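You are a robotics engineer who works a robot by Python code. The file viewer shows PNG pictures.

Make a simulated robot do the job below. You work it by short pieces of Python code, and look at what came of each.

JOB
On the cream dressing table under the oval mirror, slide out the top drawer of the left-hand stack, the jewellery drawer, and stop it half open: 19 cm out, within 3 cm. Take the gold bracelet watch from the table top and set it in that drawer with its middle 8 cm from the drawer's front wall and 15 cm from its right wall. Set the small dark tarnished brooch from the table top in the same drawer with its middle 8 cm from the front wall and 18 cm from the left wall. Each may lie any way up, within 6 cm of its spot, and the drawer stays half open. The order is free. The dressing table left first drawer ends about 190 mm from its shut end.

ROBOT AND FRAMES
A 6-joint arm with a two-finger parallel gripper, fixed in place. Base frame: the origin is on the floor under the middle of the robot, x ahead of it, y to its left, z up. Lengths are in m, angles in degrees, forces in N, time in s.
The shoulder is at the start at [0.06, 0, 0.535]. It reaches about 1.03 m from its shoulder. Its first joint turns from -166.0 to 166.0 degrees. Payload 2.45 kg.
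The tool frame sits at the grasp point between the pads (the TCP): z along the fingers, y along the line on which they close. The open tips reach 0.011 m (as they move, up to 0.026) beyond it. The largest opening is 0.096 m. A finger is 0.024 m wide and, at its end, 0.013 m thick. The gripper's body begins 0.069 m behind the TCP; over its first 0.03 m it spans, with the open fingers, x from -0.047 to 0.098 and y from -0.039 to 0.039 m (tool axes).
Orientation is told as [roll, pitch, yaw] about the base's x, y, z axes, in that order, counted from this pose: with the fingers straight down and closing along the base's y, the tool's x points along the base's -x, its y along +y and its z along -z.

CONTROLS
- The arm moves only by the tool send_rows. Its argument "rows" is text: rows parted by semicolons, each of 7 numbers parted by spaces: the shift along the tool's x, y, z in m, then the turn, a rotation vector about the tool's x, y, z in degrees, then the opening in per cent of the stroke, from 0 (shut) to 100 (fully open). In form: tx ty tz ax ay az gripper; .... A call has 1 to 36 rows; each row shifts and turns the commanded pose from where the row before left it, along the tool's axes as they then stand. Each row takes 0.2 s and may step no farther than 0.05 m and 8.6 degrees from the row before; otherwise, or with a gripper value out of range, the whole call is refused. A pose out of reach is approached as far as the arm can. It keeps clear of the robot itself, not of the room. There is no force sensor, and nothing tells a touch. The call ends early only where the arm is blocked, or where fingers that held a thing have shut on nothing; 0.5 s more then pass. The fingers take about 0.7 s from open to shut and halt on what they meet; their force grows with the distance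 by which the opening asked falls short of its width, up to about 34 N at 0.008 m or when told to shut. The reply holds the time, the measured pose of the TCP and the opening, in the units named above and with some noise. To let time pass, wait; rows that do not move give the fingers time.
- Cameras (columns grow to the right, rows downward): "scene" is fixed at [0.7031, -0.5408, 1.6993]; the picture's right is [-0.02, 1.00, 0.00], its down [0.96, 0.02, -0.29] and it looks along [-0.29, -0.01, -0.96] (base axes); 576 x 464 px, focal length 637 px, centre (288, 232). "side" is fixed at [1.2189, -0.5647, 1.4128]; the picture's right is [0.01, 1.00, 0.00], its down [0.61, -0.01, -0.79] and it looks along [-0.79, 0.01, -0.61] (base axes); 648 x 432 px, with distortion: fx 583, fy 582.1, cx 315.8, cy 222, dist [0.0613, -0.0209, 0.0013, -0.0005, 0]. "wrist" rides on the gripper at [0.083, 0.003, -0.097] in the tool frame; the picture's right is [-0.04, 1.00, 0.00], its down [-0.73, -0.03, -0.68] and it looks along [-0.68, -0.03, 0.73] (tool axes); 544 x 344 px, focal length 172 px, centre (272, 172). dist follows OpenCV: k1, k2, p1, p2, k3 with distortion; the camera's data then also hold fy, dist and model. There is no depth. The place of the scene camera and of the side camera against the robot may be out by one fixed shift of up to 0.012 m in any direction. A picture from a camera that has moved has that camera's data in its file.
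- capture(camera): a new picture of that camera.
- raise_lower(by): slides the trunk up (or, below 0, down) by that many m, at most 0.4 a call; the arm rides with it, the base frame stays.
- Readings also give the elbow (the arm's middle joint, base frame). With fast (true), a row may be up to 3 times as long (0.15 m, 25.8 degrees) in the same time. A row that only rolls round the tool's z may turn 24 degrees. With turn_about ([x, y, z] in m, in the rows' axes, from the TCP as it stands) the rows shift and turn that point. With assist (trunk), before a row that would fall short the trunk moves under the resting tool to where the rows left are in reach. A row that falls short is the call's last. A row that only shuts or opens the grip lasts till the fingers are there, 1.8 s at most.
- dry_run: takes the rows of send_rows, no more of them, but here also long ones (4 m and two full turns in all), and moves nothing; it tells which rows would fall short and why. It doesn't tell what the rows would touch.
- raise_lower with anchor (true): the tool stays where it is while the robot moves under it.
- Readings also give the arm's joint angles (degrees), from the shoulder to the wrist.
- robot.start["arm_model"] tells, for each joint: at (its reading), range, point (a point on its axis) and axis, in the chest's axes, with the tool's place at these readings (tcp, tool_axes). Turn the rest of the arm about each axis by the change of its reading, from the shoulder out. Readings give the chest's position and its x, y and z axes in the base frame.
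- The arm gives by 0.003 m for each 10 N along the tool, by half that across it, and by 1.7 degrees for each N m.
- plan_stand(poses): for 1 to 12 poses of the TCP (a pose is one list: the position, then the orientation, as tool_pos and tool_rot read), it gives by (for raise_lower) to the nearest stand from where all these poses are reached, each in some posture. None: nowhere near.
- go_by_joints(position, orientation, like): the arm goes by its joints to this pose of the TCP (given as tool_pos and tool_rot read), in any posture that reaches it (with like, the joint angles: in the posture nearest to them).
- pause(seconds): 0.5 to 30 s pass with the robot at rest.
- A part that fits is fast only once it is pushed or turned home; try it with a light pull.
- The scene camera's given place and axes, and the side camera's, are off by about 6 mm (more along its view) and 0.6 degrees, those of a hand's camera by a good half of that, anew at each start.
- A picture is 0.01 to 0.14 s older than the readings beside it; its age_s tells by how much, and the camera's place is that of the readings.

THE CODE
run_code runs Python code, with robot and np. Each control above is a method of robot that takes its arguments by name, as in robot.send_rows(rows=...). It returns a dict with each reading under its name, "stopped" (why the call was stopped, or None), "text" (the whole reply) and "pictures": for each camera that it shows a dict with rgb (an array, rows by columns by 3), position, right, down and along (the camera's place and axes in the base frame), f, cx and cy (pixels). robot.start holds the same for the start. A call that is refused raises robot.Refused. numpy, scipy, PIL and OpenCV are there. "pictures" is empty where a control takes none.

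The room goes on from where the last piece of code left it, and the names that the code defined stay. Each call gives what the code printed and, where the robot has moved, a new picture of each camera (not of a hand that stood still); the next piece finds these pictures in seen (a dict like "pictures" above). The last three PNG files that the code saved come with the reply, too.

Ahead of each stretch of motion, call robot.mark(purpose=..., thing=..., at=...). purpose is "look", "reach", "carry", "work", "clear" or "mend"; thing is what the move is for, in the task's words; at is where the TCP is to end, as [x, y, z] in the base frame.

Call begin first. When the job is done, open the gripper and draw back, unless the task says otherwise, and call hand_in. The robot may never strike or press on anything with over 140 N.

Request:
begin()

```text
The code runs in /workdir/runs/start0.
clock: 0.0
tool_pos: [0.2689, -0.383, 0.9017]
tool_rot: [0.0, 0.0, 0.0]
grip_width: 0.0961
joint angles: [61.3, 7.5, 0.0, 60.5, 0.0, 112.0, -61.3]
elbow: [0.1046, -0.0827, 0.9416]
trunk travel left (down, up): [-0.07, 0.08]
chest position: [-0.0002, -0.0001, 0.5342]
chest axes: [[1.0, 0.0, 0.0], [0.0, 1.0, 0.0001], [0.0, -0.0001, 1.0]]
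at 0 s; pictures: scene, wrist, side
```

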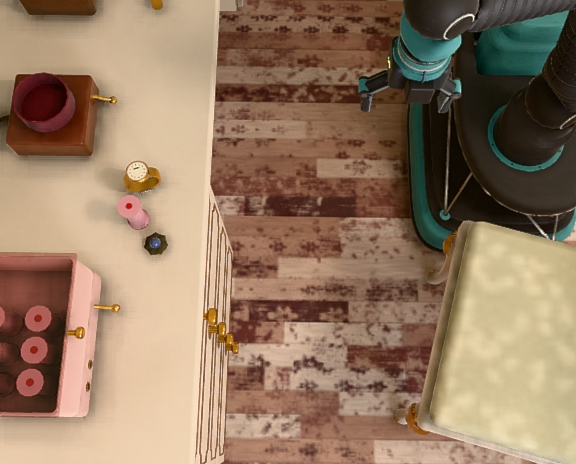

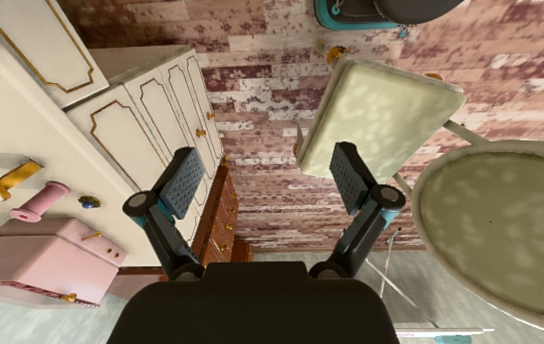

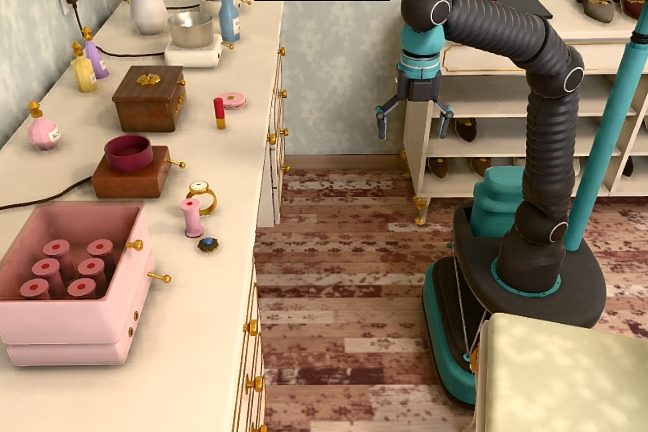

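```python
import json
from PIL import Image
S=robot.start
for k,v in S.items():
    if k!='pictures': print(k, v)
for c,p in S['pictures'].items():
    print(c,{k:(v if k!='rgb' else v.shape) for k,v in p.items()})
    im=Image.fromarray(p['rgb']); im=im.resize((im.width*2,im.height*2),Image.LANCZOS); im.save(f'{c}0.png')
```

```text
stopped None
text clock: 0.0
tool_pos: [0.2689, -0.383, 0.9017]
tool_rot: [0.0, 0.0, 0.0]
grip_width: 0.0961
joint angles: [61.3, 7.5, 0.0, 60.5, 0.0, 112.0, -61.3]
elbow: [0.1046, -0.0827, 0.9416]
trunk travel left (down, up): [-0.07, 0.08]
chest position: [-0.0002, -0.0001, 0.5342]
chest axes: [[1.0, 0.0, 0.0], [0.0, 1.0, 0.0001], [0.0, -0.0001, 1.0]]
clock 0.0
tool_pos [0.2689, -0.383, 0.9017]
tool_rot [0.0, 0.0, 0.0]
grip_width 0.0961
joint angles [61.3, 7.5, 0.0, 60.5, 0.0, 112.0, -61.3]
elbow [0.1046, -0.0827, 0.9416]
trunk travel left (down, up) [-0.07, 0.08]
chest position [-0.0002, -0.0001, 0.5342]
chest axes [[1.0, 0.0, 0.0], [0.0, 1.0, 0.0001], [0.0, -0.0001, 1.0]]
arm_model {'at': [61.3, 7.46, 0.0, 60.52, 0.01, 112.02, -61.29], 'range': [[-164.0, 164.0], [-84.0, 118.0], [0.0, 0.0], [2.0, 147.0], [-164.0, 164.0], [-115.0, 115.0], [-172.0, 172.0]], 'point': [[0.06, 0.0, -0.1749], [0.06, 0.0, 0.0001], [0.0678, -0.0142, 0.1238], [0.105, -0.0822, 0.4074], [0.1525, -0.1689, 0.4906], [0.2687, -0.3812, 0.5885], [0.2687, -0.3812, 0.5185]], 'axis': [[0.0, -0.0001, -1.0], [0.8772, 0.4802, 0.0], [0.0, 0.0, 0.0], [0.8772, 0.4802, 0.0], [0.4452, -0.8132, 0.375], [0.8771, 0.4803, 0.0001], [0.0001, 0.0, -1.0]], 'slides': [False, False, False, False, False, False, False], 'tcp': [0.2688, -0.3812, 0.3669], 'tool_axes': [[-1.0, 0.0001, -0.0001], [0.0001, 1.0, 0.0], [0.0001, 0.0, -1.0]]}
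scene {'position': array([ 0.7031, -0.5408,  1.6993]), 'right': array([-0.0243,  0.9997,  0.    ]), 'down': array([ 0.9571,  0.0233, -0.2887]), 'along': array([-0.2886, -0.007 , -0.9574]), 'f': 637.4, 'cx': 288.0, 'cy': 232.0, 'age_s': 0.075, 'rgb': (464, 576, 3)}
wrist {'position': array([ 0.1859, -0.3785,  0.9979]), 'right': array([3.910e-02, 9.992e-01, 6.000e-04]), 'down': array([ 0.7332, -0.0291,  0.6794]), 'along': array([ 0.6789, -0.0261, -0.7338]), 'f': 172.1, 'cx': 272.0, 'cy': 172.0, 'age_s': 0.039, 'rgb': (344, 544, 3)}
side {'position': array([ 1.2189, -0.5647,  1.4128]), 'right': array([0.0104, 0.9999, 0.    ]), 'down': array([ 0.6099, -0.0063, -0.7925]), 'along': array([-0.7924,  0.0082, -0.6099]), 'f': 583.0, 'cx': 315.8, 'cy': 222.0, 'fy': 582.1, 'dist': array([ 0.0613, -0.0209,  0.0013, -0.0005,  0.    ]), 'model': 'radial', 'age_s': 0.045, 'rgb': (432, 648, 3)}
at 0 s; pictures: scene0.png, wrist0.png, side0.png
```

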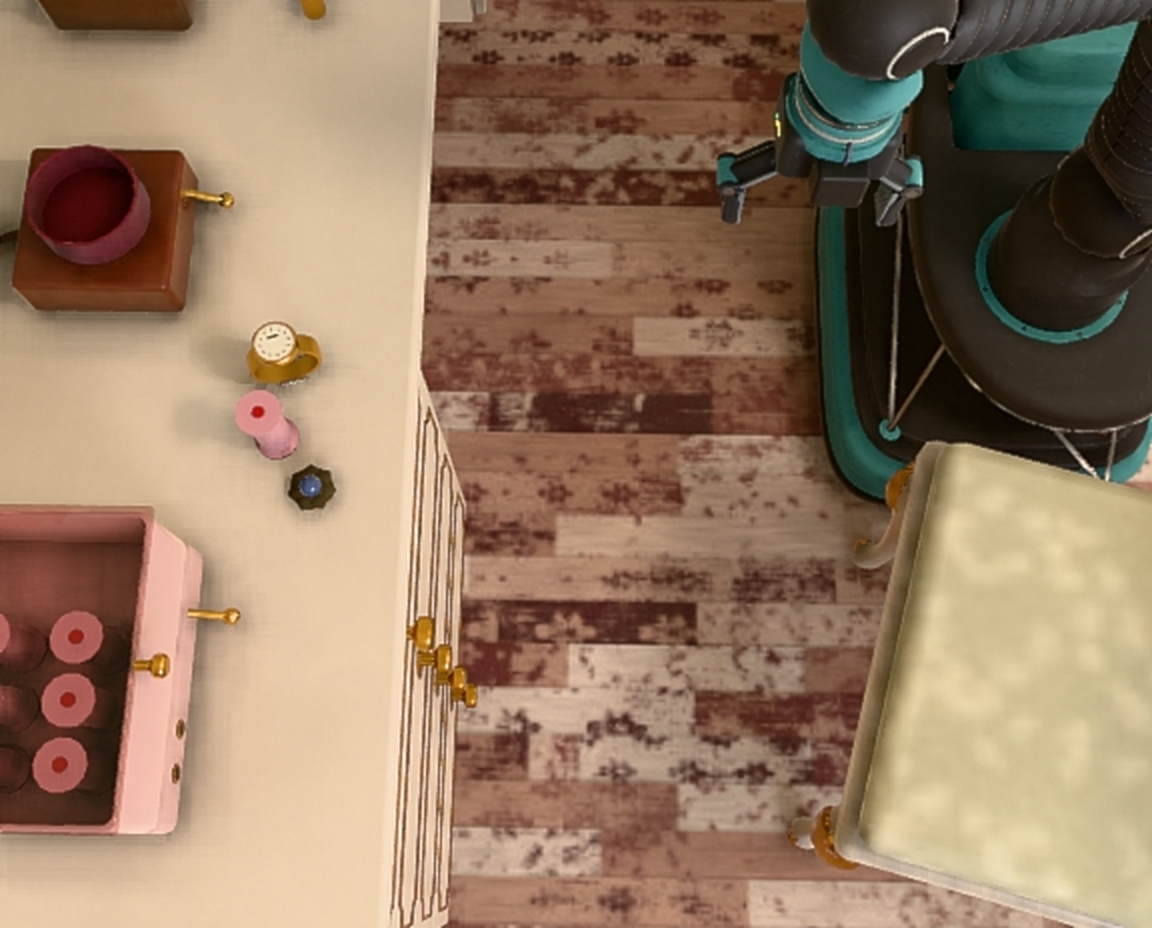

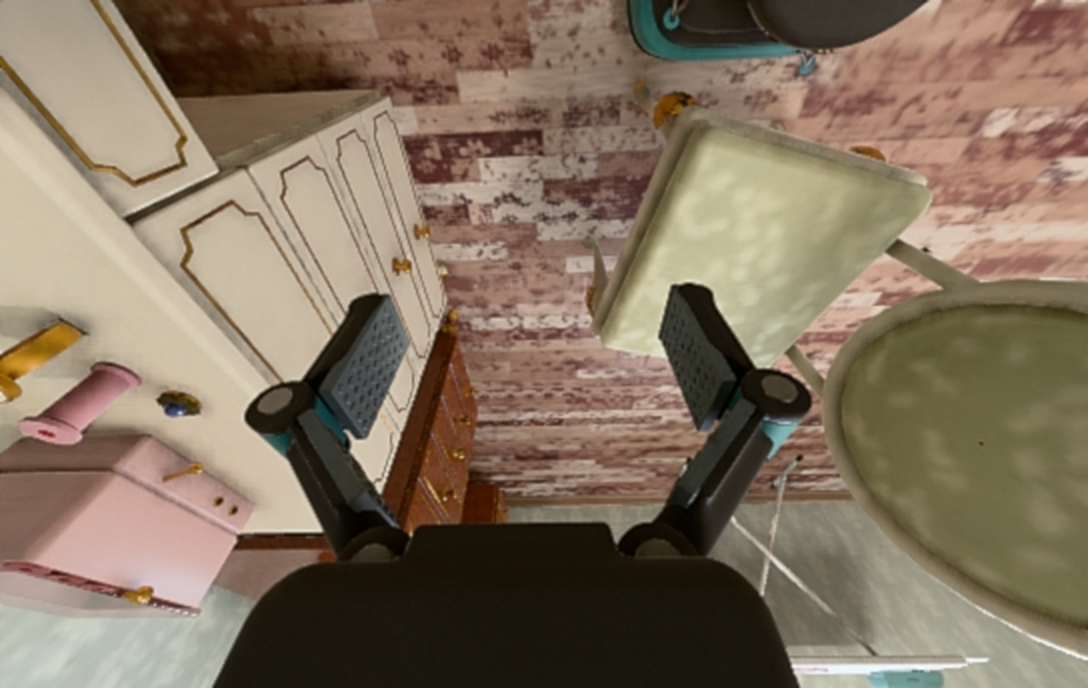

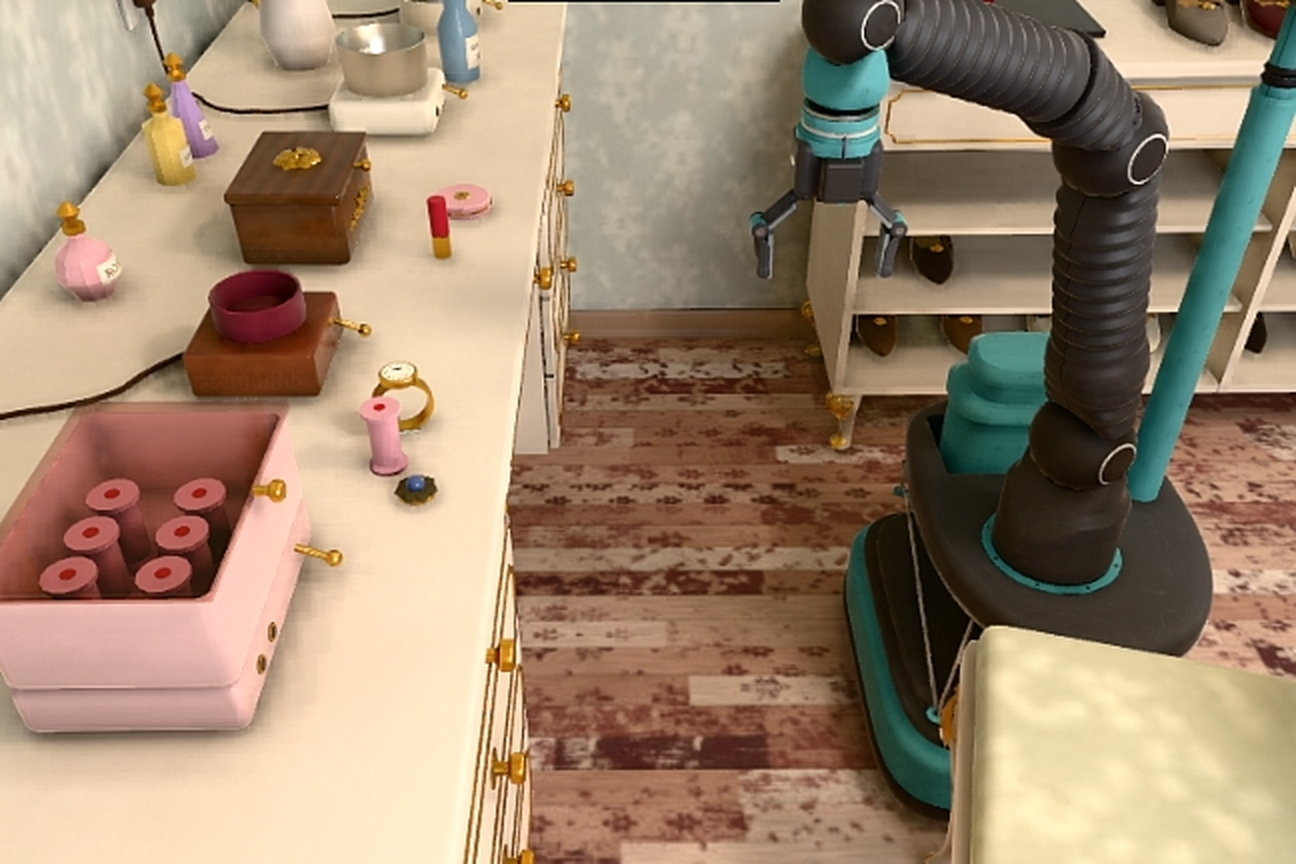

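```python
import cv2
from scipy.spatial.transform import Rotation as Rot
from PIL import ImageDraw
def ray(p,u,v):
    if 'dist' in p and p['dist'] is not None:
        K=np.array([[p['f'],0,p['cx']],[0,p.get('fy',p['f']),p['cy']],[0,0,1]])
        x,y=cv2.undistortPoints(np.array([[[u,v]]],float),K,np.array(p['dist']))[0,0]
    else:
        x=(u-p['cx'])/p['f']; y=(v-p['cy'])/p['f']
    d=np.array(p['along'])+x*np.array(p['right'])+y*np.array(p['down'])
    return np.array(p['position']),d/np.linalg.norm(d)
def proj(p,X):
    d=np.array(X,float)-p['position']; x=d@p['right']/(d@p['along']); y=d@p['down']/(d@p['along'])
    if 'dist' in p and p['dist'] is not None:
        k1,k2,p1,p2,k3=p['dist']; r2=x*x+y*y; s=1+k1*r2+k2*r2**2+k3*r2**3
        x,y=x*s+2*p1*x*y+p2*(r2+2*x*x), y*s+p1*(r2+2*y*y)+2*p2*x*y
    return np.array([p['cx']+p['f']*x,p['cy']+p.get('fy',p['f'])*y])
def tri(*obs):
    A=np.zeros((3,3));b=np.zeros(3);rs=[]
    for p,u,v in obs:
        o,d=ray(p,u,v);M=np.eye(3)-np.outer(d,d);A+=M;b+=M@o;rs.append((o,M))
    X=np.linalg.solve(A,b)
    return X.round(4),[round(float(np.linalg.norm(M@(X-o))),4) for o,M in rs]
def onz(p,u,v,z,ax=2):
    o,d=ray(p,u,v);return (o+d*(z-o[ax])/d[ax]).round(4)
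def crop(p,box,s,name,step=10,pts=None):
    x0,y0,x1,y1=box
    im=Image.fromarray(p['rgb']).crop(box).resize(((x1-x0)*s,(y1-y0)*s),Image.BICUBIC)
    d=ImageDraw.Draw(im)
    for x in range((x0+step-1)//step*step,x1,step):
        d.line([((x-x0)*s,0),((x-x0)*s,8)],fill=(0,0,255)); d.text(((x-x0)*s+2,8),str(x),fill=(0,0,255))
    for y in range((y0+step-1)//step*step,y1,step):
        d.line([(0,(y-y0)*s),(8,(y-y0)*s)],fill=(0,0,255)); d.text((10,(y-y0)*s-4),str(y),fill=(0,0,255))
    for x in range((x0+step-1)//step*step,x1,step):
        for y in range((y0+step-1)//step*step,y1,step):
            d.rectangle([(x-x0)*s-1,(y-y0)*s-1,(x-x0)*s,(y-y0)*s],fill=(0,0,255))
    if pts is not None:
        for X in pts:
            u,v=proj(p,X); u=(u-x0)*s; v=(v-y0)*s
            d.ellipse([u-2,v-2,u+2,v+2],fill=(0,255,0))
    im.save(name)
P0=S['pictures']
crop(P0['scene'],(100,145,190,270),8,'a.png')
crop(P0['side'],(160,165,240,265),10,'b.png')
crop(P0['wrist'],(0,140,130,240),8,'c.png')
```

```text
at 0 s; pictures: a.png, b.png, c.png
```

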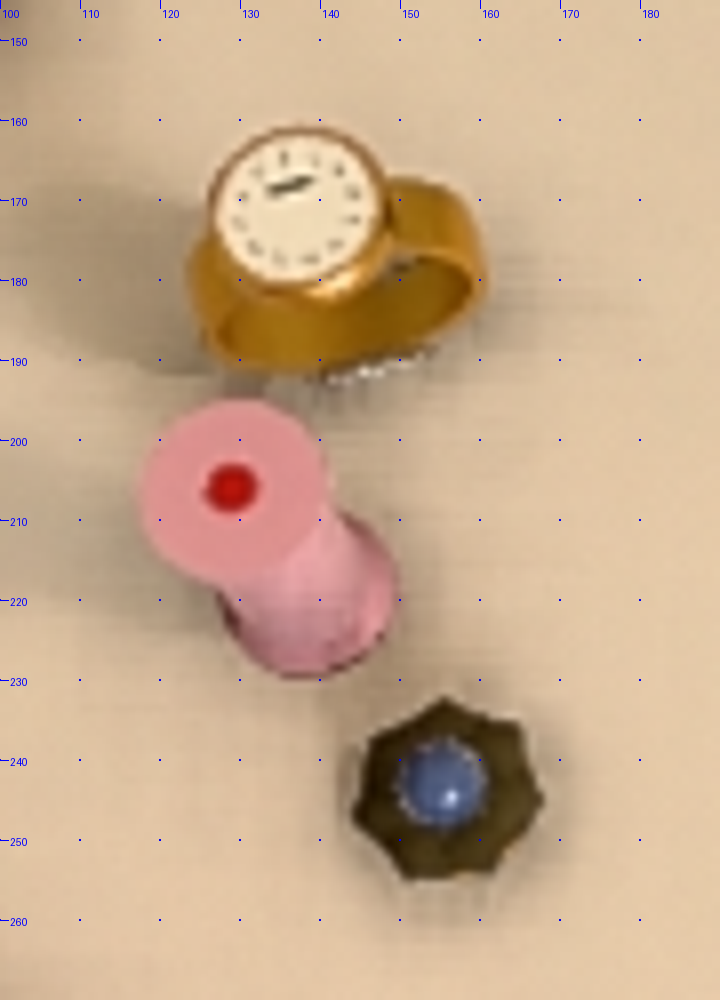

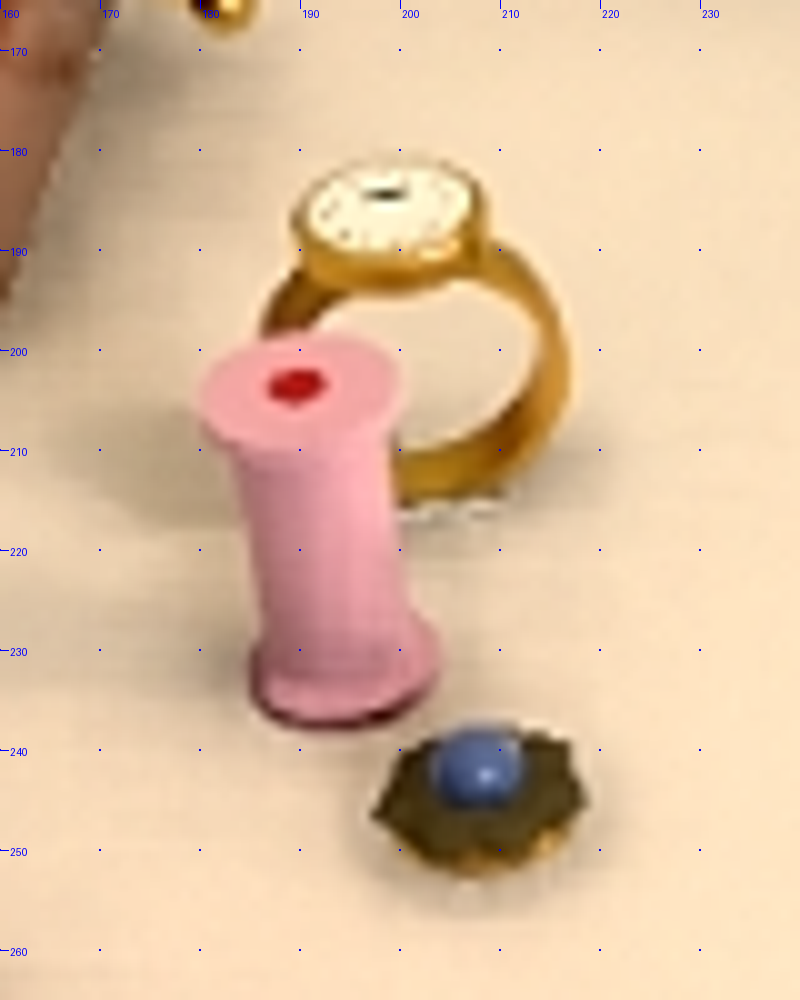

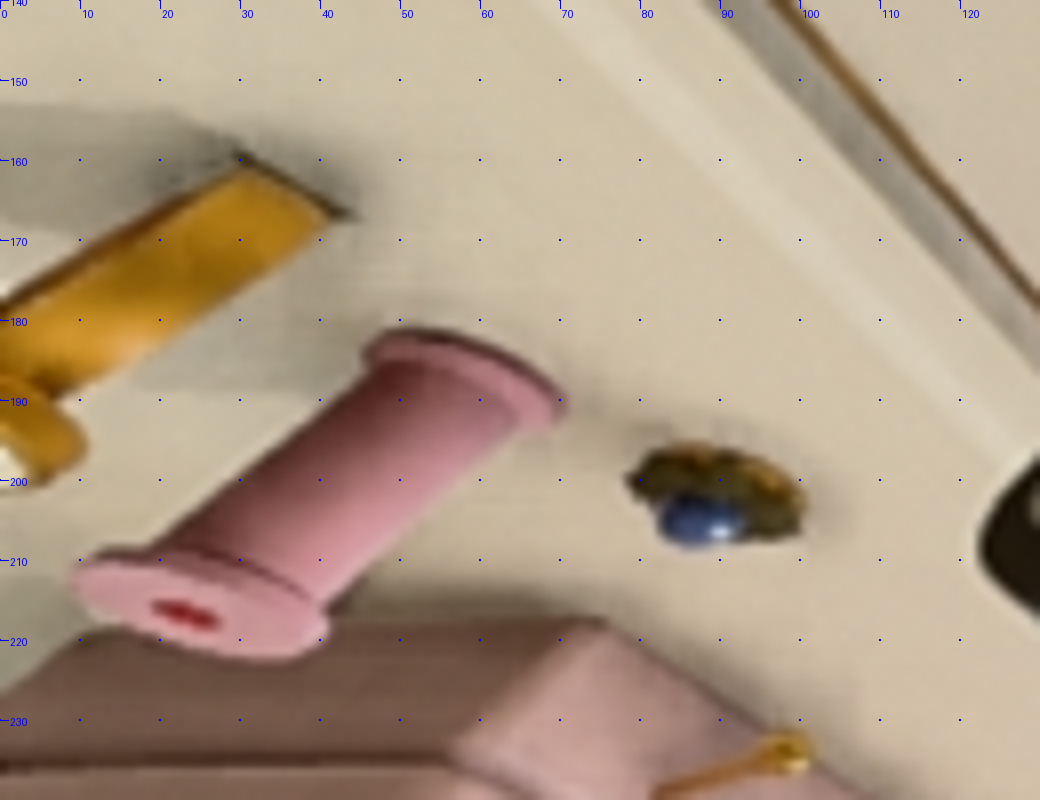

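```python
crop(P0['scene'],(185,290,255,370),12,'a.png')
crop(P0['side'],(225,300,285,410),9,'b.png')
crop(P0['wrist'],(50,30,250,270),4,'c.png')
```

```text
at 0 s; pictures: a.png, b.png, c.png
```

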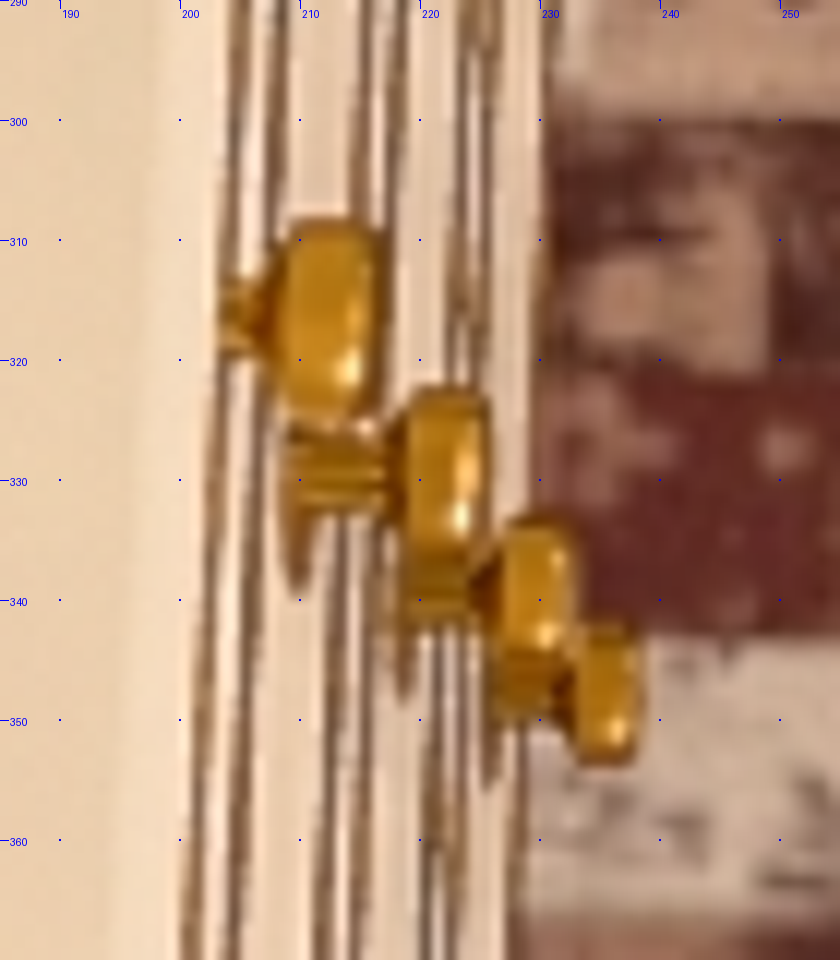

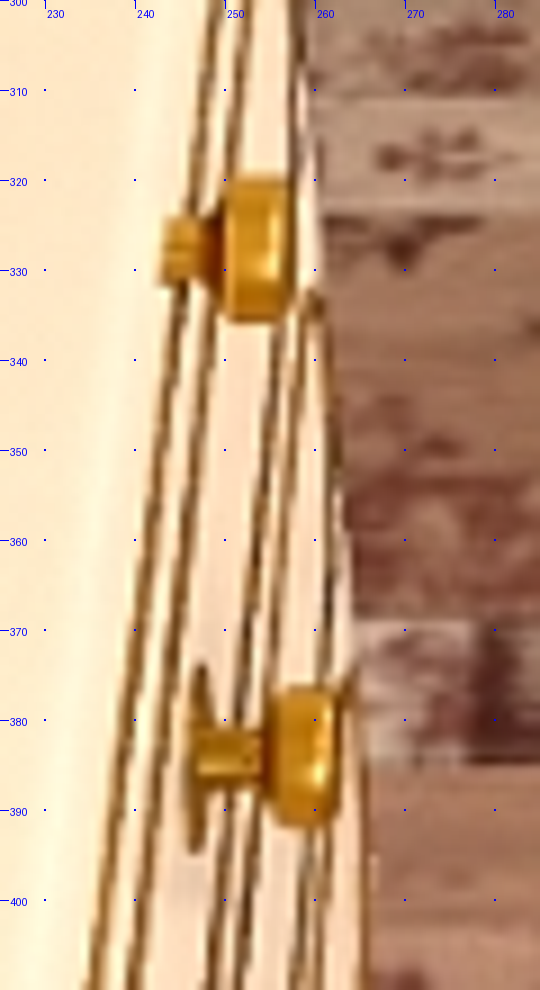

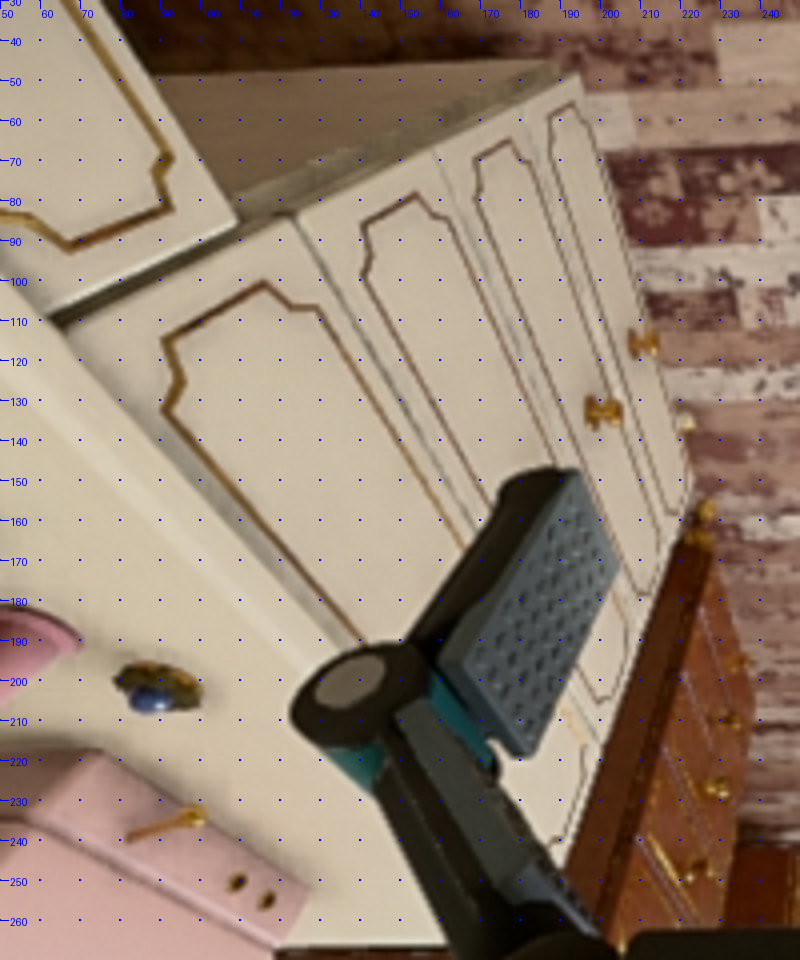

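```python
sc,sd,wr=P0['scene'],P0['side'],P0['wrist']
print('knob1',tri((sc,212.2,316.4),(sd,253.5,327.7)))
print('knob2',tri((sc,222,329.3),(sd,258.7,384)))
print('knob3',tri((sc,229.6,339),(wr,203.5,133)))
print('knob4',tri((sc,235.5,348),(wr,212.7,116)))
print('roller top',tri((sc,128.9,206),(sd,189.7,203.5)),tri((sc,128.9,206),(sd,189.7,203.5),(wr,23.2,216.8)),tri((sc,128.9,206),(wr,23.2,216.8)))
print('roller bot',tri((sc,138.5,219),(sd,194.5,231.5)),tri((sc,138.5,219),(sd,194.5,231.5),(wr,58,187.5)))
print('brooch gem',tri((sc,155.2,242.8),(sd,207.9,241.5)),tri((sc,155.2,242.8),(sd,207.9,241.5),(wr,87.5,204.7)))
print('brooch',tri((sc,155.8,244),(sd,208,245)),tri((sc,155.8,244),(sd,208,245),(wr,89.5,202)))
print('dial',tri((sc,137,171),(sd,198.9,185.7)))
print('lever ball',tri((sc,116,308),(sd,167,278.5)),tri((sc,116,308),(sd,167,278.5),(wr,98.5,234)))
print('lever ball2',tri((sc,113.5,100),(sd,182.3,164.5)))
print('box knob',tri((sc,79.5,332.5),(sd,138.5,245)),tri((sc,79.5,332.5),(sd,138.5,245),(wr,72,297)))
for s in (1,-1):
    X=np.array(S['tool_pos'])+[0,s*0.0545,-0.011]
    print(proj(sc,X),proj(sd,X),proj(wr,X))
tp=np.array(S['tool_pos'])
pts=[tp+[dx,s*dy,-0.011] for s in (1,-1) for dx in (-.012,.012) for dy in (0.048,0.061)]
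crop(sc,(345,50,475,130),8,'a.png',pts=pts)
crop(sd,(365,85,465,150),10,'b.png',pts=pts)
crop(wr,(110,120,420,300),4,'c.png',pts=pts)
```

```text
knob1 (array([ 0.5374, -0.6663,  0.6616]), [0.0025, 0.0025])
knob2 (array([ 0.5365, -0.666 ,  0.5075]), [0.0021, 0.0021])
knob3 (array([ 0.536 , -0.6683,  0.3748]), [0.0032, 0.0032])
knob4 (array([ 0.5362, -0.6694,  0.2179]), [0.0042, 0.0042])
roller top (array([ 0.4077, -0.7742,  0.8306]), [0.003, 0.003]) (array([ 0.4102, -0.7745,  0.8404]), [0.0008, 0.0084, 0.0088]) (array([ 0.409 , -0.7761,  0.8453]), [0.0042, 0.0042])
roller bot (array([ 0.4076, -0.774 ,  0.7694]), [0.0032, 0.0032]) (array([ 0.4099, -0.7748,  0.7791]), [0.0007, 0.0086, 0.009])
brooch gem (array([ 0.4474, -0.7435,  0.7789]), [0.0028, 0.0028]) (array([ 0.4503, -0.7443,  0.7889]), [0.0002, 0.008, 0.0081])
brooch (array([ 0.447 , -0.7443,  0.7708]), [0.0028, 0.0028]) (array([ 0.4504, -0.7451,  0.7819]), [0.0005, 0.0085, 0.0087])
dial (array([ 0.3533, -0.7671,  0.8306]), [0.0035, 0.0035])
lever ball (array([ 0.5488, -0.7907,  0.7883]), [0.0017, 0.0017]) (array([ 0.5504, -0.7912,  0.7971]), [0.0011, 0.0068, 0.0076])
lever ball2 (array([ 0.2171, -0.8257,  0.7904]), [0.0041, 0.0041])
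box knob (array([ 0.5994, -0.8027,  0.8986]), [0.0017, 0.0017]) (array([ 0.601 , -0.8023,  0.9073]), [0.0007, 0.0068, 0.007])
[446.13831008 106.23216572] [439.14840417 131.08019681] [340.39999816 154.71229008]
[368.72285571 104.53774597] [379.67783189 131.51888252] [201.70931928 159.07008762]
at 0 s; pictures: a.png, b.png, c.png
```

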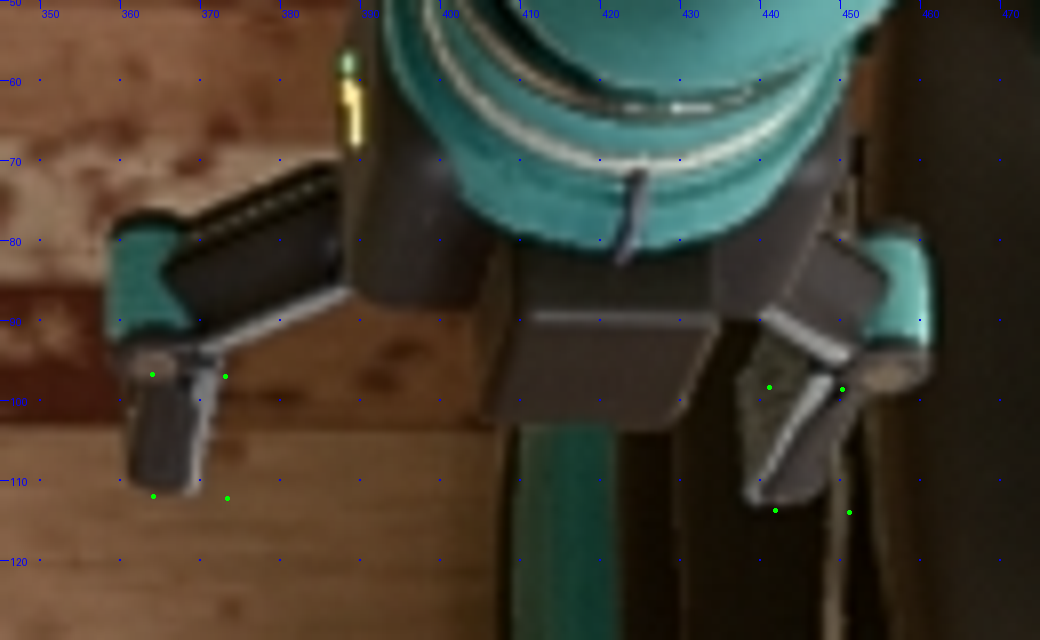

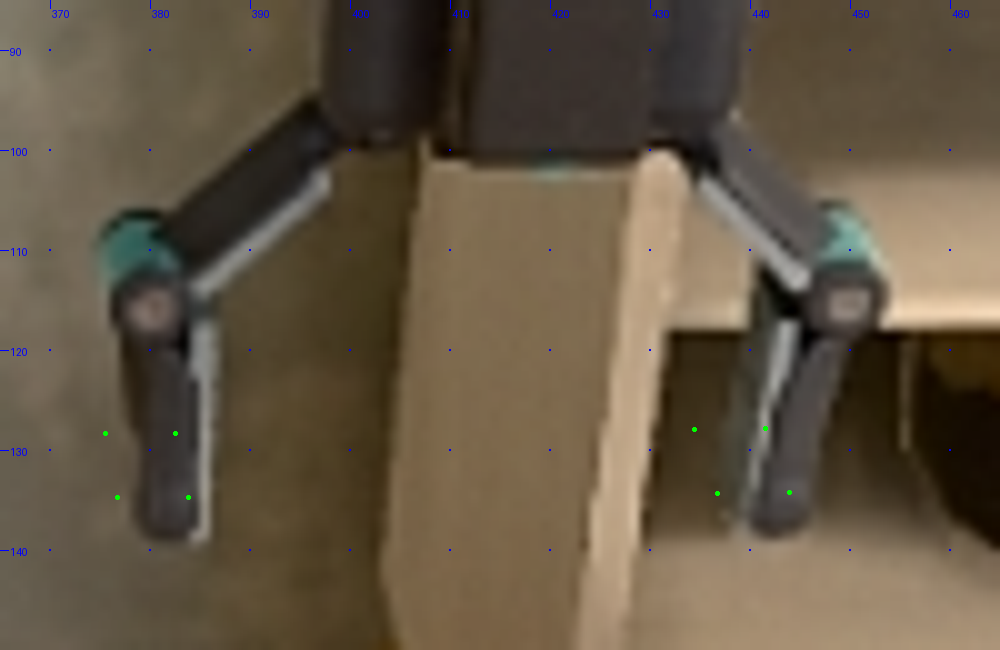

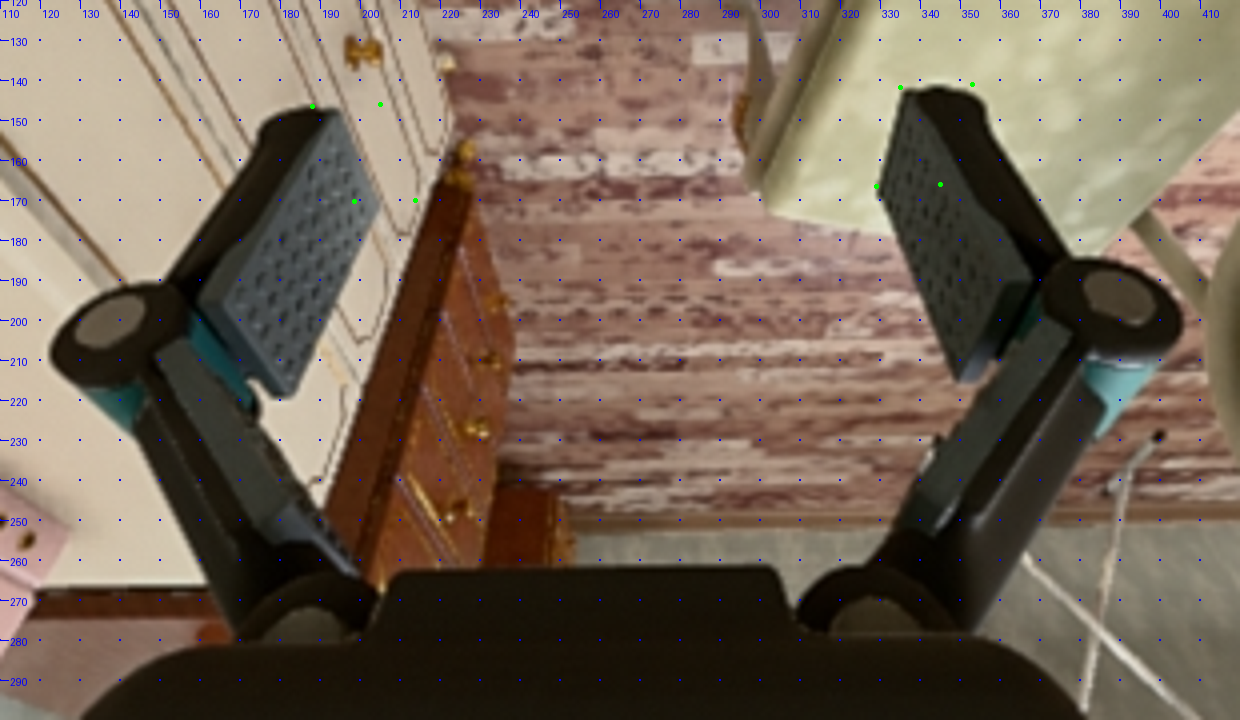

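```python
from scipy.optimize import least_squares
AM=S['arm_model']; R0=np.diag([-1.,1,-1])
def fk(q,cz=0.5342,allp=False):
    R=np.eye(3);t=np.zeros(3);pts=[]
    for i in range(7):
        a=np.array(AM['axis'][i]);p=np.array(AM['point'][i])
        pts.append(R@p+t+[0,0,cz])
        if np.linalg.norm(a)<.5: continue
        Ri=Rot.from_rotvec(a/np.linalg.norm(a)*np.radians(q[i]-AM['at'][i])).as_matrix()
        t=R@(p-Ri@p)+t;R=R@Ri
    P=R@np.array(AM['tcp'])+t+[0,0,cz]; Rt=R@np.array(AM['tool_axes']).T
    return (P,Rt,pts) if allp else (P,Rt)
IDX=[0,1,3,4,5,6]
def ik(P,R,q0,cz=0.5342):
    lo=np.array([AM['range'][i][0] for i in IDX]);hi=np.array([AM['range'][i][1] for i in IDX])
    def f(x):
        q=np.zeros(7);q[IDX]=x;p,r=fk(q,cz)
        return np.r_[(p-P),0.2*Rot.from_matrix(r@R.T).as_rotvec()]
    s=least_squares(f,np.clip(np.array(q0,float)[IDX],lo+.01,hi-.01),bounds=(lo,hi),xtol=1e-10,ftol=1e-12,gtol=1e-12)
    q=np.zeros(7);q[IDX]=s.x
    return q.round(1),round(float(np.linalg.norm(s.fun)),4)
def ori(az,th):
    # camera on the under/near side
    a,t=np.radians([az,th])
    z=np.array([np.sin(t)*np.cos(a),np.sin(t)*np.sin(a),-np.cos(t)])
    x=-np.array([np.cos(t)*np.cos(a),np.cos(t)*np.sin(a),np.sin(t)])
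    return np.c_[x,np.cross(z,x),z]
def rpy(R): return Rot.from_matrix(R@R0.T).as_euler('xyz',degrees=True)
def Rof(r): return Rot.from_euler('xyz',r,degrees=True).as_matrix()@R0
q0=S['joint angles']
print('knob',ik([.537,-.66,.67],ori(-90,60),[45,30,0,50,0,60,0]))
print('pulled',ik([.537,-.47,.67],ori(-90,60),[45,30,0,50,0,60,0]))
for az in (-95,-100,-105,-110):
  for th in (40,45,50,55):
    R=ori(az,th); P=np.array([.448,-.744,.777])-R@[0.012,0,0.024]
    print('brooch',az,th,ik(P,R,[45,30,0,50,0,60,0],.614))
for th in (25,30,35):
    R=ori(-73,th); P=np.array([.346,-.742,.803])-R@[0,0,0.012]
    print('watch',th,ik(P,R,[45,30,0,50,0,60,0],.614))
print([onz(sc,u,v,.775) for u,v in [(219.5,0),(210,185),(195,463)]])
rs=[robot.capture(camera='wrist') for _ in range(6)]
for r in rs: print(r.get('clock'),r.get('tool_pos'),r.get('tool_rot'),r.get('joint angles'),r['pictures']['wrist']['position'],r['pictures']['wrist']['along'])
print(np.std([r['pictures']['wrist']['rgb'].astype(float) for r in rs],axis=0).mean())
```

```text
knob (array([ 44.5,  37.8,   0. ,  66.8, -61.8,  44.5,  80.1]), 0.0)
pulled (array([ 30.2,  21.2,   0. ,  94. , -70.4,  52.6, 100.2]), 0.0)
brooch -95 40 (array([ 56.1,  55. ,   0. ,  17.6, -24.6,  75.6,  38.3]), 0.0)
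brooch -95 45 (array([ 55.2,  46.6,   0. ,  36.2, -30.4,  63.2,  45.3]), 0.0)
brooch -95 50 (array([ 54.4,  42.6,   0. ,  45.8, -37.1,  55.7,  51.9]), 0.0)
brooch -95 55 (array([ 53.7,  40. ,   0. ,  53. , -45. ,  49.9,  59.5]), 0.0)
brooch -100 40 (array([ 55.3,  58.3,   0. ,  11.5, -27.3,  79.7,  42. ]), 0.0044)
brooch -100 45 (array([ 54.4,  50.1,   0. ,  29.5, -32.8,  69. ,  48.9]), 0.0)
brooch -100 50 (array([ 53.5,  45.4,   0. ,  40.7, -39.4,  61.2,  55.7]), 0.0)
brooch -100 55 (array([ 52.6,  42.5,   0. ,  48.4, -46.9,  55.7,  63. ]), 0.0)
brooch -105 40 (array([ 54.6,  58.6,   0. ,  11.5, -30. ,  80.7,  46.9]), 0.0102)
brooch -105 45 (array([ 53.6,  58. ,   0. ,  13.6, -34.3,  78.7,  49.2]), 0.0)
brooch -105 50 (array([ 52.7,  49.1,   0. ,  33.7, -41.1,  67.4,  58.3]), 0.0)
brooch -105 55 (array([ 51.8,  45.7,   0. ,  42.6, -48.1,  61.8,  65.3]), 0.0)
brooch -110 40 (array([ 54. ,  58.9,   0. ,  11.5, -32.5,  81.9,  51.6]), 0.0164)
brooch -110 45 (array([ 53. ,  59.5,   0. ,  11.5, -36.9,  80.9,  53.1]), 0.007)
brooch -110 50 (array([ 51.9,  55.2,   0. ,  21.9, -42.2,  75.5,  58.7]), 0.0)
brooch -110 55 (array([ 51. ,  49.9,   0. ,  34.8, -49. ,  68.5,  66.5]), 0.0)
watch 25 (array([68.3, 53.1,  0. , 14.5, -2. , 87.4,  4.3]), 0.0)
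watch 30 (array([68.2, 42.1,  0. , 37.5, -2.5, 70.6,  5. ]), 0.0)
watch 35 (array([68.1, 37. ,  0. , 48.2, -3.2, 59.9,  5.7]), 0.0)
[array([ 0.0152, -0.6741,  0.775 ]), array([ 0.3514, -0.6702,  0.775 ]), array([ 0.7569, -0.6665,  0.775 ])]
None None None None [ 0.1859 -0.3785  0.9979] [ 0.6789 -0.0261 -0.7338]
None None None None [ 0.1859 -0.3785  0.9979] [ 0.6789 -0.0261 -0.7338]
None None None None [ 0.1859 -0.3785  0.9979] [ 0.6789 -0.0261 -0.7338]
None None None None [ 0.1859 -0.3785  0.9979] [ 0.6789 -0.0261 -0.7338]
None None None None [ 0.1859 -0.3785  0.9979] [ 0.6789 -0.0261 -0.7338]
None None None None [ 0.1859 -0.3785  0.9979] [ 0.6789 -0.0261 -0.7338]
3.9197082476879745
at 0 s; pictures: none, as the robot has not moved
```

```python
from scipy.spatial.transform import Slerp
from math import comb
def avg(cam,n=8):
    rs=[robot.capture(camera=cam)['pictures'][cam] for _ in range(n)]
    p=dict(rs[-1]);p['rgb']=np.mean([r['rgb'].astype(float) for r in rs],axis=0).round().astype(np.uint8);return p
def snap(): return {c:avg(c) for c in ('scene','side','wrist')}
V=[snap()]
cmd={'P':np.array([0.2688,-0.3812,0.9011]),'R':R0.copy(),'g':100.}
poses=[dict(cmd)]
def bez(cp,s):
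    n=len(cp)-1; return sum(comb(n,i)*(1-s)**(n-i)*s**i*np.array(cp[i],float) for i in range(n+1))
def sm(s,a=0,b=1):
    x=np.clip((s-a)/(b-a),0,1); return x*x*(3-2*x)
def lin(s,a=0,b=1): return float(np.clip((s-a)/(b-a),0,1))
def slerp(Ra,Rb,s): return Ra@Rot.from_rotvec(s*Rot.from_matrix(Ra.T@Rb).as_rotvec()).as_matrix()
def sample(fn,v=0.035,w=7.0,ramp=2.0):
    ss=np.linspace(0,1,401); L=[fn(s) for s in ss]
    c=np.r_[0,np.cumsum([max(np.linalg.norm(b[0]-a[0])/v,np.degrees(Rot.from_matrix(a[1].T@b[1]).magnitude())/w,1e-9) for a,b in zip(L,L[1:])])]
    n=int(np.ceil(c[-1]+ramp)); t=np.arange(n)+.5
    sp=np.minimum(1,np.minimum(t,n-t)/max(ramp,1e-6)); u=np.cumsum(sp)/sp.sum()
    return [fn(float(np.interp(x*c[-1],c,ss))) for x in u]
def torows(L,start=None):
    st=start or cmd; P,R=st['P'],st['R']; out=[]
    for p,r,g in L:
        t=R.T@(p-P); a=Rot.from_matrix(R.T@r).as_rotvec(degrees=True)
        out.append(' '.join(f'{x:.5f}' for x in t)+' '+' '.join(f'{x:.4f}' for x in a)+f' {g:.1f}'); P,R=p,r
    return '; '.join(out)
def send(L,**k):
    r=robot.send_rows(rows=torows(L),**k)
    cmd.update(P=np.array(L[-1][0]),R=L[-1][1],g=L[-1][2])
    print(r['text']); print('stopped',r['stopped'],'| cmd',cmd['P'].round(4),rpy(cmd['R']).round(1)); return r
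knob=np.array([0.537,-0.667,0.667]); Rk=ori(-90,60)
pre=knob-0.075*Rk[:,2]
Pa=cmd['P'].copy()
way=lambda s:(bez([Pa,pre-0.12*Rk[:,2],pre],s),slerp(R0,Rk,1-(1-s)**2),100-40*sm(s,.35,1))
L=sample(way); print(len(L))
print(robot.dry_run(rows=torows(L))['text'])
q=q0
for p,r,g in L[::2]:
    q,e=ik(p,r,q); print(p.round(3),q,e)
for s in (.2,.3,.35,.4,.5):
    p,r,g=way(s); cam=dict(wr); cam['position']=p+r@[.083,.003,-.097]
    for k in ('right','down','along'): cam[k]=r@R0.T@wr[k]
    print(s,p.round(3),[proj(cam,X).round() for X in (knob,[.448,-.744,.78],[.353,-.767,.83],[.408,-.774,.83])])
```

```text
18
every row is in reach
[ 0.273 -0.383  0.899] [ 61.1   7.2   0.   61.2   0.3 110.5 -59.6] 0.0
[ 0.305 -0.397  0.883] [ 59.    5.6   0.   66.3   1.3  99.4 -47.9] 0.0
[ 0.34  -0.414  0.863] [ 56.    4.1   0.   72.4   0.   86.  -34.2] 0.0
[ 0.376 -0.433  0.843] [ 52.2   3.6   0.   78.1  -4.2  72.7 -19. ] 0.0
[ 0.412 -0.454  0.822] [ 48.1   4.6   0.   82.5 -12.2  60.6  -0.7] 0.0
[ 0.447 -0.478  0.799] [ 44.2   7.6   0.   85.1 -24.7  51.5  21.7] 0.0
[ 0.483 -0.506  0.774] [ 40.9  13.1   0.   84.9 -40.7  47.2  47.4] 0.0
[ 0.519 -0.547  0.741] [ 39.   21.8   0.   80.6 -56.   47.9  72. ] 0.0
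[ 0.537 -0.595  0.709] [ 40.2  29.9   0.   74.4 -62.2  48.3  82.1] 0.0
0.2 [ 0.365 -0.427  0.85 ] [array([247., 149.]), array([185., 174.]), array([121., 176.]), array([151., 188.])]
0.3 [ 0.406 -0.45   0.826] [array([266., 133.]), array([204., 167.]), array([144., 175.]), array([174., 183.])]
0.35 [ 0.424 -0.461  0.815] [array([272., 125.]), array([210., 164.]), array([152., 176.]), array([182., 182.])]
0.4 [ 0.44  -0.473  0.804] [array([277., 118.]), array([215., 163.]), array([159., 177.]), array([189., 182.])]
0.5 [ 0.47  -0.495  0.784] [array([283., 107.]), array([221., 162.]), array([168., 180.]), array([198., 183.])]
at 0 s; pictures: scene, wrist, side
```

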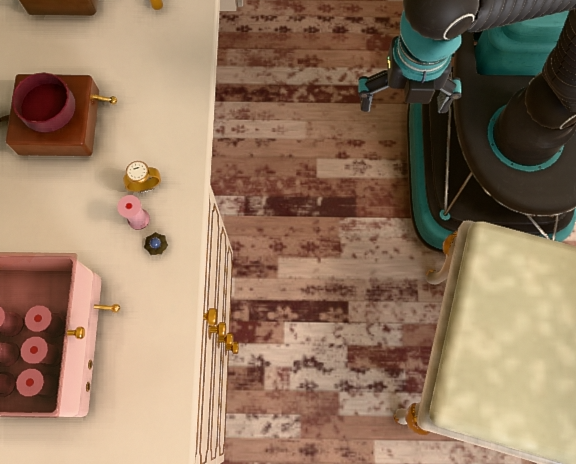

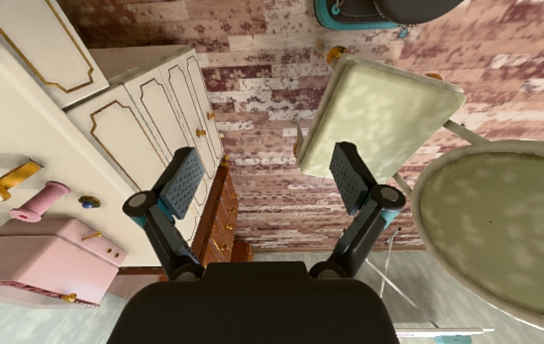

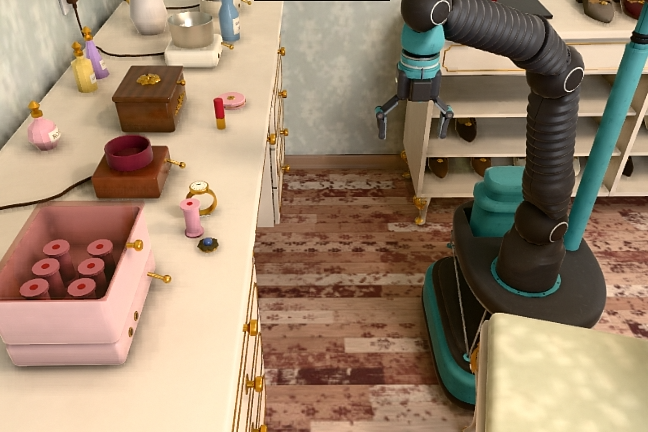

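```python
print('chair corner',tri((sc,470,224),(sd,494,316)))
way=lambda s:(bez([Pa,pre-0.12*Rk[:,2],pre],s),slerp(R0,Rk,1-(1-s)**2),100)
robot.mark(purpose='reach',thing='knob of the top drawer of the left-hand stack',at=(knob-0.01*Rk[:,2]).round(3).tolist())
r=send(sample(way))
V.append(snap()); poses.append(dict(cmd))
for c in V[-1]:
    Image.fromarray(V[-1][c]['rgb']).resize((V[-1][c]['rgb'].shape[1]*2,V[-1][c]['rgb'].shape[0]*2),Image.LANCZOS).save(c+'1.png')
print(fk(r['joint angles'],r['chest position'][2]), V[-1]['wrist']['position'])
```

```text
chair corner (array([ 0.2944, -0.1598,  0.4277]), [0.01, 0.01])
clock: 4.1
tool_pos: [0.5369, -0.6014, 0.7048]
tool_rot: [-0.6, -59.9, -89.2]
grip_width: 0.0961
joint angles: [40.7, 30.8, 0.0, 73.5, -62.1, 47.9, 81.6]
elbow: [0.2484, -0.1626, 0.8715]
joints allow a turn about the tool's z of: [90.0, -250.0]
trunk travel left (down, up): [-0.07, 0.08]
chest position: [-0.0002, -0.0001, 0.5342]
chest axes: [[1.0, 0.0, 0.0], [0.0, 1.0, 0.0001], [0.0, -0.0001, 1.0]]
stopped None | cmd [ 0.537  -0.602   0.7045] [ -0. -60. -90.]
(array([ 0.53711262, -0.60207828,  0.7039967 ]), array([[-6.53935785e-03,  9.99978618e-01, -1.04407325e-04],
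       [ 5.01993797e-01,  3.19247838e-03, -8.64865336e-01],
       [-8.64846509e-01, -5.70808072e-03, -5.02003935e-01]])) [ 0.5403 -0.4771  0.6801]
at 4 s; pictures: scene, wrist, side, scene1.png, side1.png, wrist1.png
```

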